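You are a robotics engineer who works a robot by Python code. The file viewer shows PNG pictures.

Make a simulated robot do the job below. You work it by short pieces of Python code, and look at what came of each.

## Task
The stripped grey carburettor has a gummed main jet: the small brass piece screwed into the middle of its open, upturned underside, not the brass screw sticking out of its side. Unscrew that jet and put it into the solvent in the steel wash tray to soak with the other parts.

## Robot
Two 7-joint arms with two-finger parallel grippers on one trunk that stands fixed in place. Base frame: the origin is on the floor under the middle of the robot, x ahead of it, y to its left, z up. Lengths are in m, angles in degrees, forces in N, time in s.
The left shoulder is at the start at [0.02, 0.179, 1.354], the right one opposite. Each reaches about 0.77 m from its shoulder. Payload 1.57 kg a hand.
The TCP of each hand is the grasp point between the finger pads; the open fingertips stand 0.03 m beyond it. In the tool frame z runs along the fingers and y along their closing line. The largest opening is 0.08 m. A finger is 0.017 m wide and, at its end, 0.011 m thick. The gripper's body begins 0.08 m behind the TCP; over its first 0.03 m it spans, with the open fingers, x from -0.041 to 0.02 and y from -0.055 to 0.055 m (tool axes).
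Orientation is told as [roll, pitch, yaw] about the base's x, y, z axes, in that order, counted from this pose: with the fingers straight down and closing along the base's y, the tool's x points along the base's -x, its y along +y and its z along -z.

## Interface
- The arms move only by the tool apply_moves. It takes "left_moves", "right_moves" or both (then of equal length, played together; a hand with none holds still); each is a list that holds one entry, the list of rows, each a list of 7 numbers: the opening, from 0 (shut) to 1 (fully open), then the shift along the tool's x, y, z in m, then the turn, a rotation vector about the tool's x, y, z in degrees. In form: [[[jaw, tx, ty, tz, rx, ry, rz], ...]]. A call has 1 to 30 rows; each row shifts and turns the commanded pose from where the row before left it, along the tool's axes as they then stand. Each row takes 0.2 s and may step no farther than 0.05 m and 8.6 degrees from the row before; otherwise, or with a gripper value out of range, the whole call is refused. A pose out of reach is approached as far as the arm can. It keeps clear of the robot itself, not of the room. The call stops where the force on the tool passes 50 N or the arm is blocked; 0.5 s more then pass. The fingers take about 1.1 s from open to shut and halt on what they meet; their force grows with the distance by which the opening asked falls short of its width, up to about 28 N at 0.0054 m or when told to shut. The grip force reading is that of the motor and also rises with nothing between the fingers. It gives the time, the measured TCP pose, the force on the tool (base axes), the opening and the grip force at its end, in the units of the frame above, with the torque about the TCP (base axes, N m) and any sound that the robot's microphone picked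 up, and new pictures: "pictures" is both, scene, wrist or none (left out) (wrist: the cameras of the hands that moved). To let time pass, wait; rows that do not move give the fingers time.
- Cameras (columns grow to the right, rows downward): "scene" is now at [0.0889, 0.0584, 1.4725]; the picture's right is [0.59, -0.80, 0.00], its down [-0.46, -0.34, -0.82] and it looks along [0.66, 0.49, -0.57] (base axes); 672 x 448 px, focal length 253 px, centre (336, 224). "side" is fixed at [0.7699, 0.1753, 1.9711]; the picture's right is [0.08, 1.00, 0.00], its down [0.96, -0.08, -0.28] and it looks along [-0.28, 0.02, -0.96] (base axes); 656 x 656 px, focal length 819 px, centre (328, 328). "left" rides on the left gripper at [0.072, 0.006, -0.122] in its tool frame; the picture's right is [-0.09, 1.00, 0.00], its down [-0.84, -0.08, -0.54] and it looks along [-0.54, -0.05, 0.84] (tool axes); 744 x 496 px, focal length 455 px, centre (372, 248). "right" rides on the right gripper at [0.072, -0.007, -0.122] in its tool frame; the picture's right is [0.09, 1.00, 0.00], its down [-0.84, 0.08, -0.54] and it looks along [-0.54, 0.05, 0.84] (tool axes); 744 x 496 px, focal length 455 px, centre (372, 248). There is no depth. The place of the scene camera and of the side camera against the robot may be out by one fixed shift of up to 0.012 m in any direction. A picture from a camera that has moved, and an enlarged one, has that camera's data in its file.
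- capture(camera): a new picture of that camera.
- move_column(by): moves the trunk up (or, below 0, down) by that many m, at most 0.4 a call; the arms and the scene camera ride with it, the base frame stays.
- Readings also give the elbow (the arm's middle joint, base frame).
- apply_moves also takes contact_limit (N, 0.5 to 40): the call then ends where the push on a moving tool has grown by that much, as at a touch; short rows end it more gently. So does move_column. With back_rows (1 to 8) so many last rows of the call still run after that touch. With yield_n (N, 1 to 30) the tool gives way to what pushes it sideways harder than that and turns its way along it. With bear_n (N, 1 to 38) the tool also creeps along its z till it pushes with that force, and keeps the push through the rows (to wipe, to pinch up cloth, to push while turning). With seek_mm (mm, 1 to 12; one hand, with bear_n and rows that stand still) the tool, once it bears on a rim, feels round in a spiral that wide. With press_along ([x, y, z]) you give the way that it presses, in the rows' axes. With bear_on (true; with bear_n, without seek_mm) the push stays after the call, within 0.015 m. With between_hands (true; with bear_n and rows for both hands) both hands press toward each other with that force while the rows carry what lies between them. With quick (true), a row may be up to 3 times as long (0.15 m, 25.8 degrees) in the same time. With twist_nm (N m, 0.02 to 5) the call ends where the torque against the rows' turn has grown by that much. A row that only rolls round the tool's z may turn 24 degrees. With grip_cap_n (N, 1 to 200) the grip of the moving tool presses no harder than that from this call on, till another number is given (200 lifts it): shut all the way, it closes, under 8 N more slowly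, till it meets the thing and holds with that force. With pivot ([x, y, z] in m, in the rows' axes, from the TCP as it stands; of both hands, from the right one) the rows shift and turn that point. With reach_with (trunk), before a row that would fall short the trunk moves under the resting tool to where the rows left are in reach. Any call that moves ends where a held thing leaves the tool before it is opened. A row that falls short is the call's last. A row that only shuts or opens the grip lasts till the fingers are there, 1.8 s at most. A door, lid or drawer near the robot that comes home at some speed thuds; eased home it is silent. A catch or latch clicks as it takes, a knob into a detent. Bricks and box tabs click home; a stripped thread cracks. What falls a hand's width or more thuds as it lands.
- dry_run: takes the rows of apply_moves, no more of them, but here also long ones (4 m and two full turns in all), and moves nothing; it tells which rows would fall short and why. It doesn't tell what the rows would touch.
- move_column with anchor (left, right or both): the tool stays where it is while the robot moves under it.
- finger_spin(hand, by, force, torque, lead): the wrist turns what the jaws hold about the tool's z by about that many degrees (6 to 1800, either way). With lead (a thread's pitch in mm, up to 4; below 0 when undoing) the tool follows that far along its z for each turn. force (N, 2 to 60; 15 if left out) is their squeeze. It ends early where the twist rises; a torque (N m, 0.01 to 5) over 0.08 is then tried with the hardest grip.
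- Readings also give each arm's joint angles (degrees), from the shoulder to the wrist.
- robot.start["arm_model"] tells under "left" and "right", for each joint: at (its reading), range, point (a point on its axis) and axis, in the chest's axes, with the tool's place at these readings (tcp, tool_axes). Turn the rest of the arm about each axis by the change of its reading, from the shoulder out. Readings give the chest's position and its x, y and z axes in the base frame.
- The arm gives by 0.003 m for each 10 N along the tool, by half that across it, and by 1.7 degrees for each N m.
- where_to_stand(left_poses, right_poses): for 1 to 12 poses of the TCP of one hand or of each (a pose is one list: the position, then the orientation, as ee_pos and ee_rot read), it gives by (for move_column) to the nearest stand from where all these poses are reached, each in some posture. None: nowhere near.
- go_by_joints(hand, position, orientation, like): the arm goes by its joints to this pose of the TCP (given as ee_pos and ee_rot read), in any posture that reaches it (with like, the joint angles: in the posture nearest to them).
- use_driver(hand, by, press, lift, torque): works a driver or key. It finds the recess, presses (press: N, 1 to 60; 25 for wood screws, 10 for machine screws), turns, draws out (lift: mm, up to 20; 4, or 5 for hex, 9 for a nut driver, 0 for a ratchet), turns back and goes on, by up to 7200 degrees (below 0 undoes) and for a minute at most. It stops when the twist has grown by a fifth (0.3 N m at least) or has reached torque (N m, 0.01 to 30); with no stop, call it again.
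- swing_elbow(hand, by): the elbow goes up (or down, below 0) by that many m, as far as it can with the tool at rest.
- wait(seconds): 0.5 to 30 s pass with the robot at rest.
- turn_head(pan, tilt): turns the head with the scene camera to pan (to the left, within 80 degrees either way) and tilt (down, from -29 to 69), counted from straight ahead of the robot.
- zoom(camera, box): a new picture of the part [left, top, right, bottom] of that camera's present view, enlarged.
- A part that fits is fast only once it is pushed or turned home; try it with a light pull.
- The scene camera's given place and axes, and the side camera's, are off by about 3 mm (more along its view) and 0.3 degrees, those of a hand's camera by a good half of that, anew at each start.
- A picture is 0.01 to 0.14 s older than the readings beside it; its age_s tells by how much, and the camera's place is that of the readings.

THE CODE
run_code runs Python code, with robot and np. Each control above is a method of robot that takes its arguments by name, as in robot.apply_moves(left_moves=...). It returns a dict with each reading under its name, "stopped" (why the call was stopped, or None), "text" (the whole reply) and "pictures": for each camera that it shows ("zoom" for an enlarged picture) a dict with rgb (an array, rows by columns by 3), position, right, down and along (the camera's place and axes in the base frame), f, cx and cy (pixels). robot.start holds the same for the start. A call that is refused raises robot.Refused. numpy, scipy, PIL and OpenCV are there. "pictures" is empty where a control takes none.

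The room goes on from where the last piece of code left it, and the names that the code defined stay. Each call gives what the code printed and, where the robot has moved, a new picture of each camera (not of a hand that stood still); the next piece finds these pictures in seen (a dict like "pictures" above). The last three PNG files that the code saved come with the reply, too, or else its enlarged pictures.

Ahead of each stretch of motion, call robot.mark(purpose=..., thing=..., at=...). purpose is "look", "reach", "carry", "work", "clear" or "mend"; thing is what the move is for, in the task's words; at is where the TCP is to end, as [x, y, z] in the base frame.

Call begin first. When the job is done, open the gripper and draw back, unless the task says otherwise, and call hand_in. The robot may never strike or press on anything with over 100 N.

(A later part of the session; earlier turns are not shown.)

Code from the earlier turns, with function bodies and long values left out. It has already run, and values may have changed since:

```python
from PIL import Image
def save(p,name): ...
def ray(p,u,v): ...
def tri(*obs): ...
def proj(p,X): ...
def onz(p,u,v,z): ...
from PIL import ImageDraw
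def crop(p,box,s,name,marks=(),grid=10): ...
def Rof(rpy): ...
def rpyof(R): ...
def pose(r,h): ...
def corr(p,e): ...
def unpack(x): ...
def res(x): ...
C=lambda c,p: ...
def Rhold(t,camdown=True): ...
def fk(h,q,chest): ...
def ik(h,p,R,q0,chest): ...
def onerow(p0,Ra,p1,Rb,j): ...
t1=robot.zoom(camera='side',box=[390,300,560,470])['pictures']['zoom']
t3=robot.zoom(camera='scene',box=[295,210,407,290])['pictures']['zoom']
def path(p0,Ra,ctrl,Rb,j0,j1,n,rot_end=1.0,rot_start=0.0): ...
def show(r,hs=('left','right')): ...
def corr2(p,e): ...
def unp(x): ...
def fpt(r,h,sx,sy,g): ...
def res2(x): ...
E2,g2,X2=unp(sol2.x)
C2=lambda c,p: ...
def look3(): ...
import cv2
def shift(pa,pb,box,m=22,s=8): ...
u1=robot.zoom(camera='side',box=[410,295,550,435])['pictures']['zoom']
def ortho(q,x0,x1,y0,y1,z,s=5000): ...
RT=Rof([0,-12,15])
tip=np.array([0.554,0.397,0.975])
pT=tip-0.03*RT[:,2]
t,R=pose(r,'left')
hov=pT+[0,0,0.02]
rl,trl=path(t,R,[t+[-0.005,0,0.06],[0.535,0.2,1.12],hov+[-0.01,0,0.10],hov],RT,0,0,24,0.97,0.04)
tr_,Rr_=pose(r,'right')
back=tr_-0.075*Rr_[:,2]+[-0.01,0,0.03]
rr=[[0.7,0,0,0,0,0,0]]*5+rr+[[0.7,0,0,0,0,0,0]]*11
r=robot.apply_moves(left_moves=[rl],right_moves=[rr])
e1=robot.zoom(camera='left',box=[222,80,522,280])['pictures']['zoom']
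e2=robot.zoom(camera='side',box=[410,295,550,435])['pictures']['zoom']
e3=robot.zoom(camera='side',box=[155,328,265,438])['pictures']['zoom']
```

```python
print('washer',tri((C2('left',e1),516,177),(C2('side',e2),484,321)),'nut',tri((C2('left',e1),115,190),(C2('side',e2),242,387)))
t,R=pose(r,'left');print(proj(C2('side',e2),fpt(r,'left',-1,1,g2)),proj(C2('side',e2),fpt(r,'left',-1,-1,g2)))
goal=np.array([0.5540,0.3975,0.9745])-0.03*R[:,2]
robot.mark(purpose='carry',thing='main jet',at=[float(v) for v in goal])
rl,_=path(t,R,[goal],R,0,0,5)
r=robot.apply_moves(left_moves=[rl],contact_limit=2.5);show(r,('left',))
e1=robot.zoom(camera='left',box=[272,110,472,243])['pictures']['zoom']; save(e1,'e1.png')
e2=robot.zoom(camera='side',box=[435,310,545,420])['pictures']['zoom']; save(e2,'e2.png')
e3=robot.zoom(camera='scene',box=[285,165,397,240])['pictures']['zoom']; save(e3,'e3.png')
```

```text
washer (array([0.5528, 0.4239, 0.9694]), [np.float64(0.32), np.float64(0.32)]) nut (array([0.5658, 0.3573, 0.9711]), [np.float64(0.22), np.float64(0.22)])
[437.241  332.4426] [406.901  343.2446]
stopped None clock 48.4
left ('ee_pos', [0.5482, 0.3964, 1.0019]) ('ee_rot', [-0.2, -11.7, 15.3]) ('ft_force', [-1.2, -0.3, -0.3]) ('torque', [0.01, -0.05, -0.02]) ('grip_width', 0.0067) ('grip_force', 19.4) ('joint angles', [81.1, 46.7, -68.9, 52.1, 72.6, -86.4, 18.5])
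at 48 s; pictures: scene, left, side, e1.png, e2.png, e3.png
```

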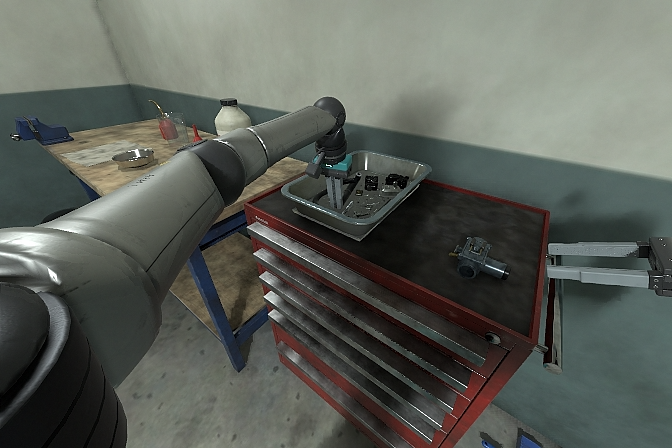

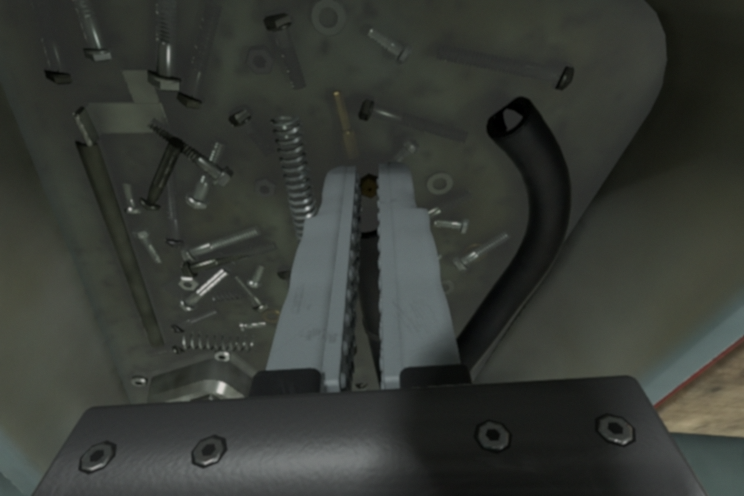

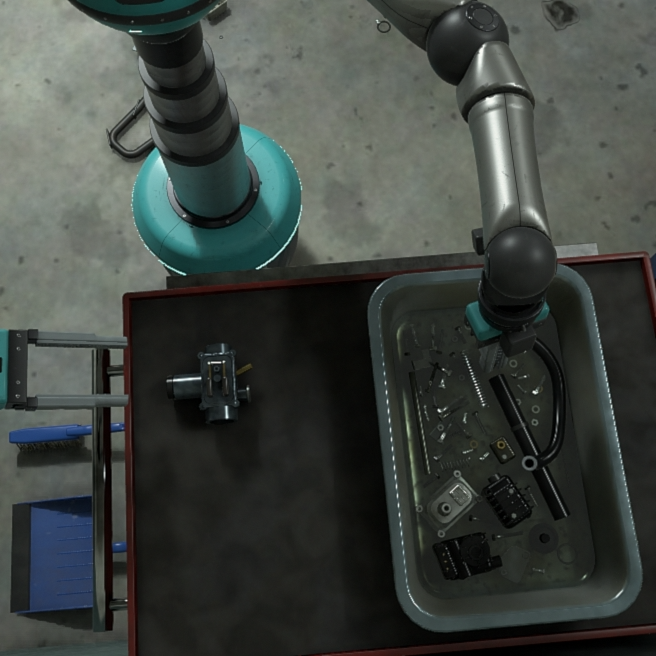

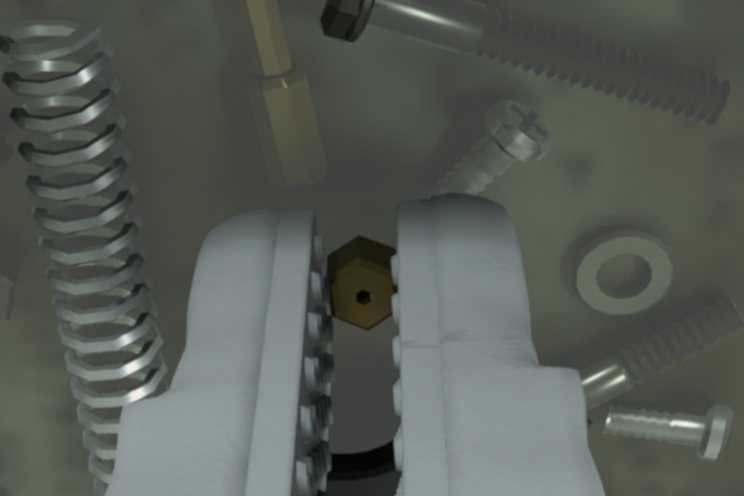

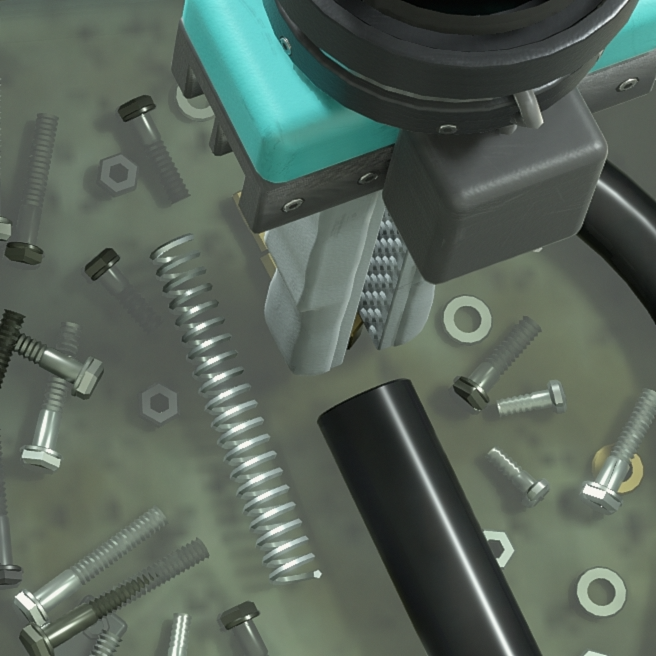

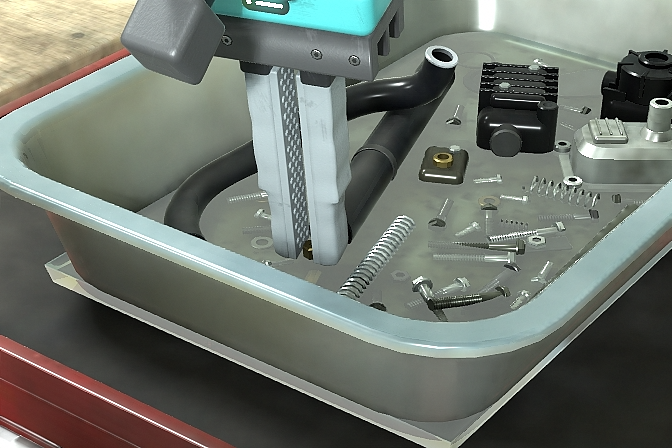

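```python
t,R=pose(r,'left');up=t+[-0.04,-0.01,0.125]
robot.mark(purpose='clear',thing='main jet',at=[float(v) for v in up])
rl,_=path(t,R,[t-0.06*R[:,2],up],R,0.16,0.16,9)
for i,a in enumerate(rl): a[0]=0.16 if i<3 else min(0.7,0.16+0.14*(i-2))
r=robot.apply_moves(left_moves=[[[0.16,0,0,0,0,0,0],[0.16,0,0,0,0,0,0]]+rl]);print(r['text'])
e1=robot.zoom(camera='left',box=[300,30,450,130])['pictures']['zoom']; save(e1,'e1.png')
e2=robot.zoom(camera='side',box=[435,310,545,420])['pictures']['zoom']; save(e2,'e2.png')
e3=robot.zoom(camera='scene',box=[285,165,397,240])['pictures']['zoom']; crop(e3,(220,190,420,310),4,'e3.png',grid=20)
```

```text
clock: 51.3
left_ee_pos: [0.5075, 0.3862, 1.1269]
left_ee_rot: [-0.2, -12.2, 15.2]
left_ft_force: [0.0, -0.4, 0.4]
left_torque: [-0.02, -0.03, -0.01]
left_grip_width: 0.0557
left_grip_force: 0.0
left_joint angles: [93.2, 52.6, -66.8, 65.6, 75.3, -103.1, 24.8]
left_elbow: [0.2175, 0.394, 1.2229]
right_ee_pos: [0.541, -0.0676, 1.0495]
right_ee_rot: [-0.7, 65.1, -90.8]
right_ft_force: [0.5, -0.2, 0.5]
right_torque: [-0.01, 0.01, 0.02]
right_grip_width: 0.0565
right_grip_force: 0.1
right_joint angles: [69.4, 29.0, -55.9, 50.1, -55.6, 79.8, -78.5]
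right_elbow: [0.2763, -0.3023, 1.1284]
left joints allow a turn about the tool's z of: [190.0, -150.0]
trunk travel left (down, up): [-0.257, 0.313]
chest position: [0.0004, 0.0009, 1.2049]
chest axes: [[1.0, 0.0, 0.0], [0.0, 1.0, 0.0001], [0.0, -0.0001, 1.0]]
head pan, tilt: [36.5, 34.6]
at 51 s; pictures: scene, left, side, e1.png, e2.png, e3.png
```

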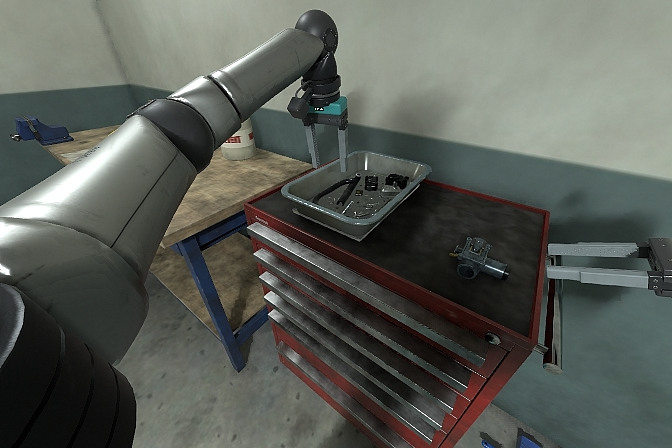

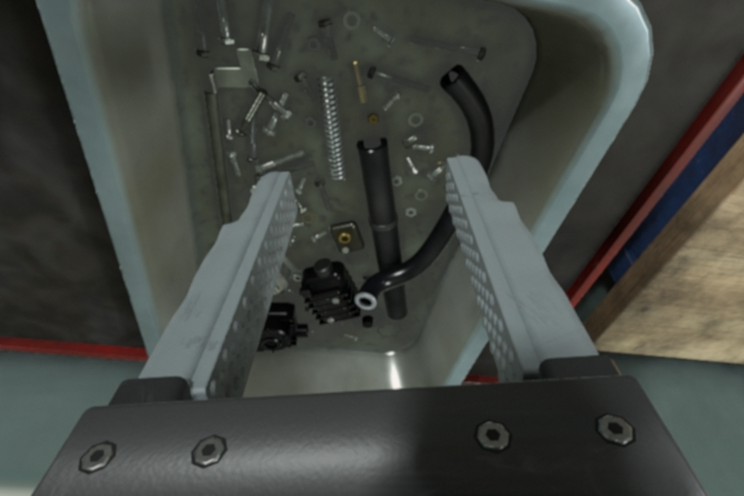

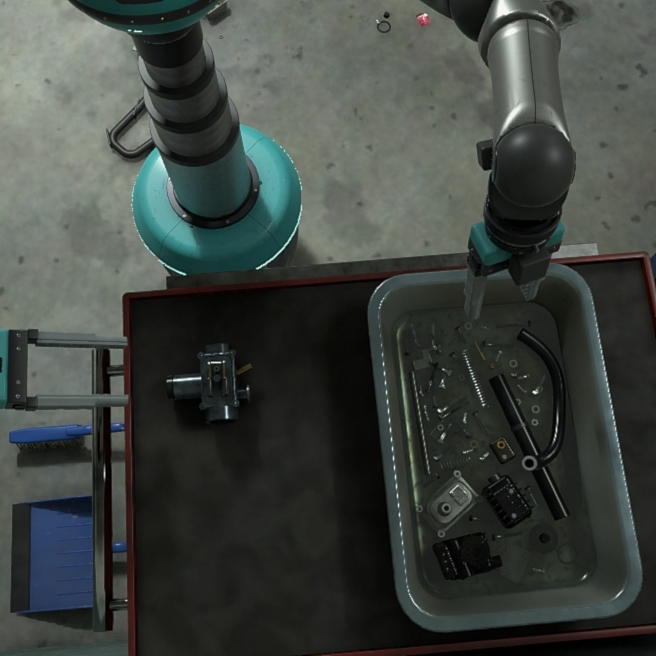

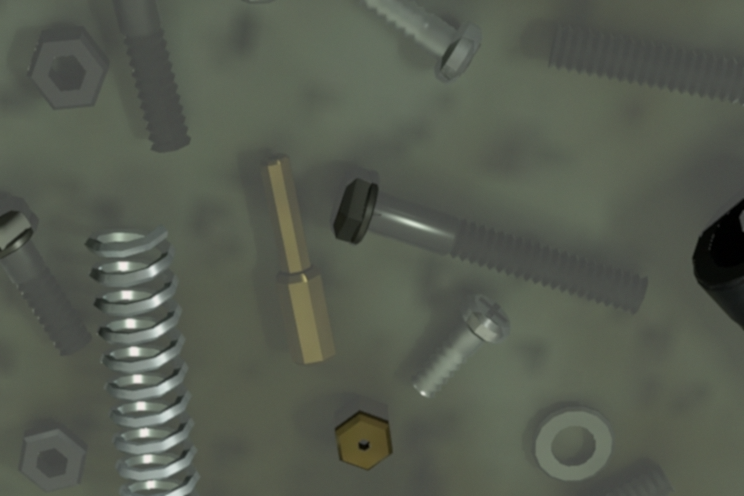

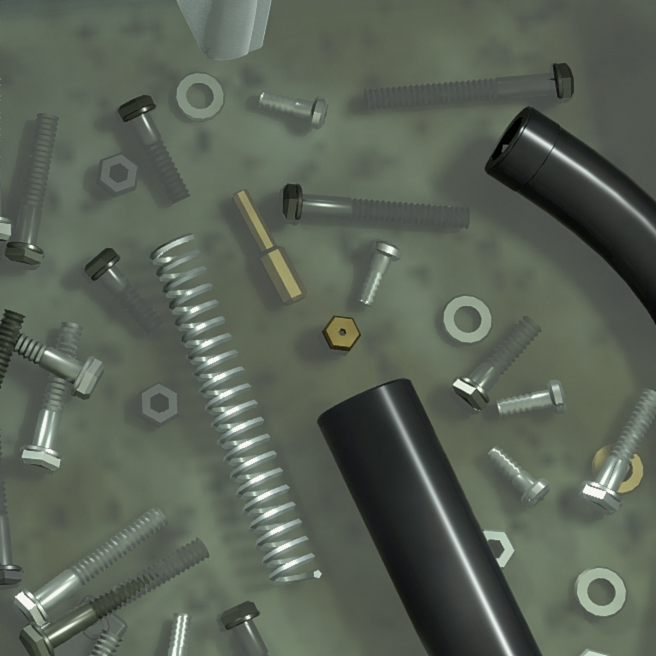

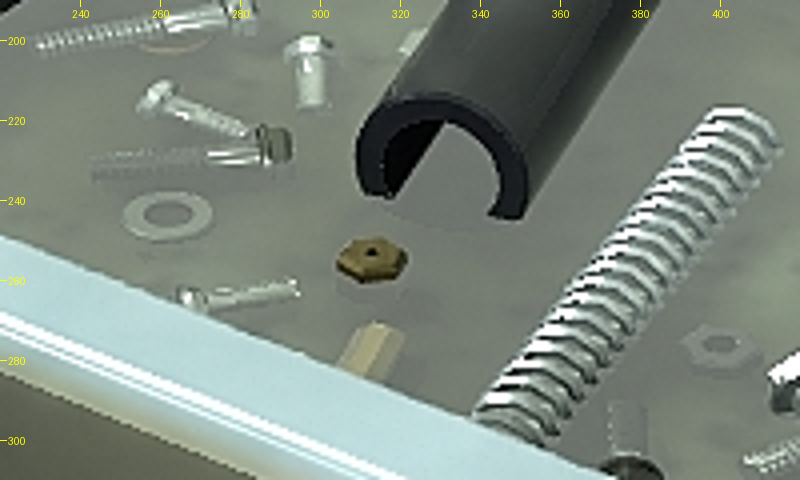

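Request:
hand_in()

```text
Handed in.
```

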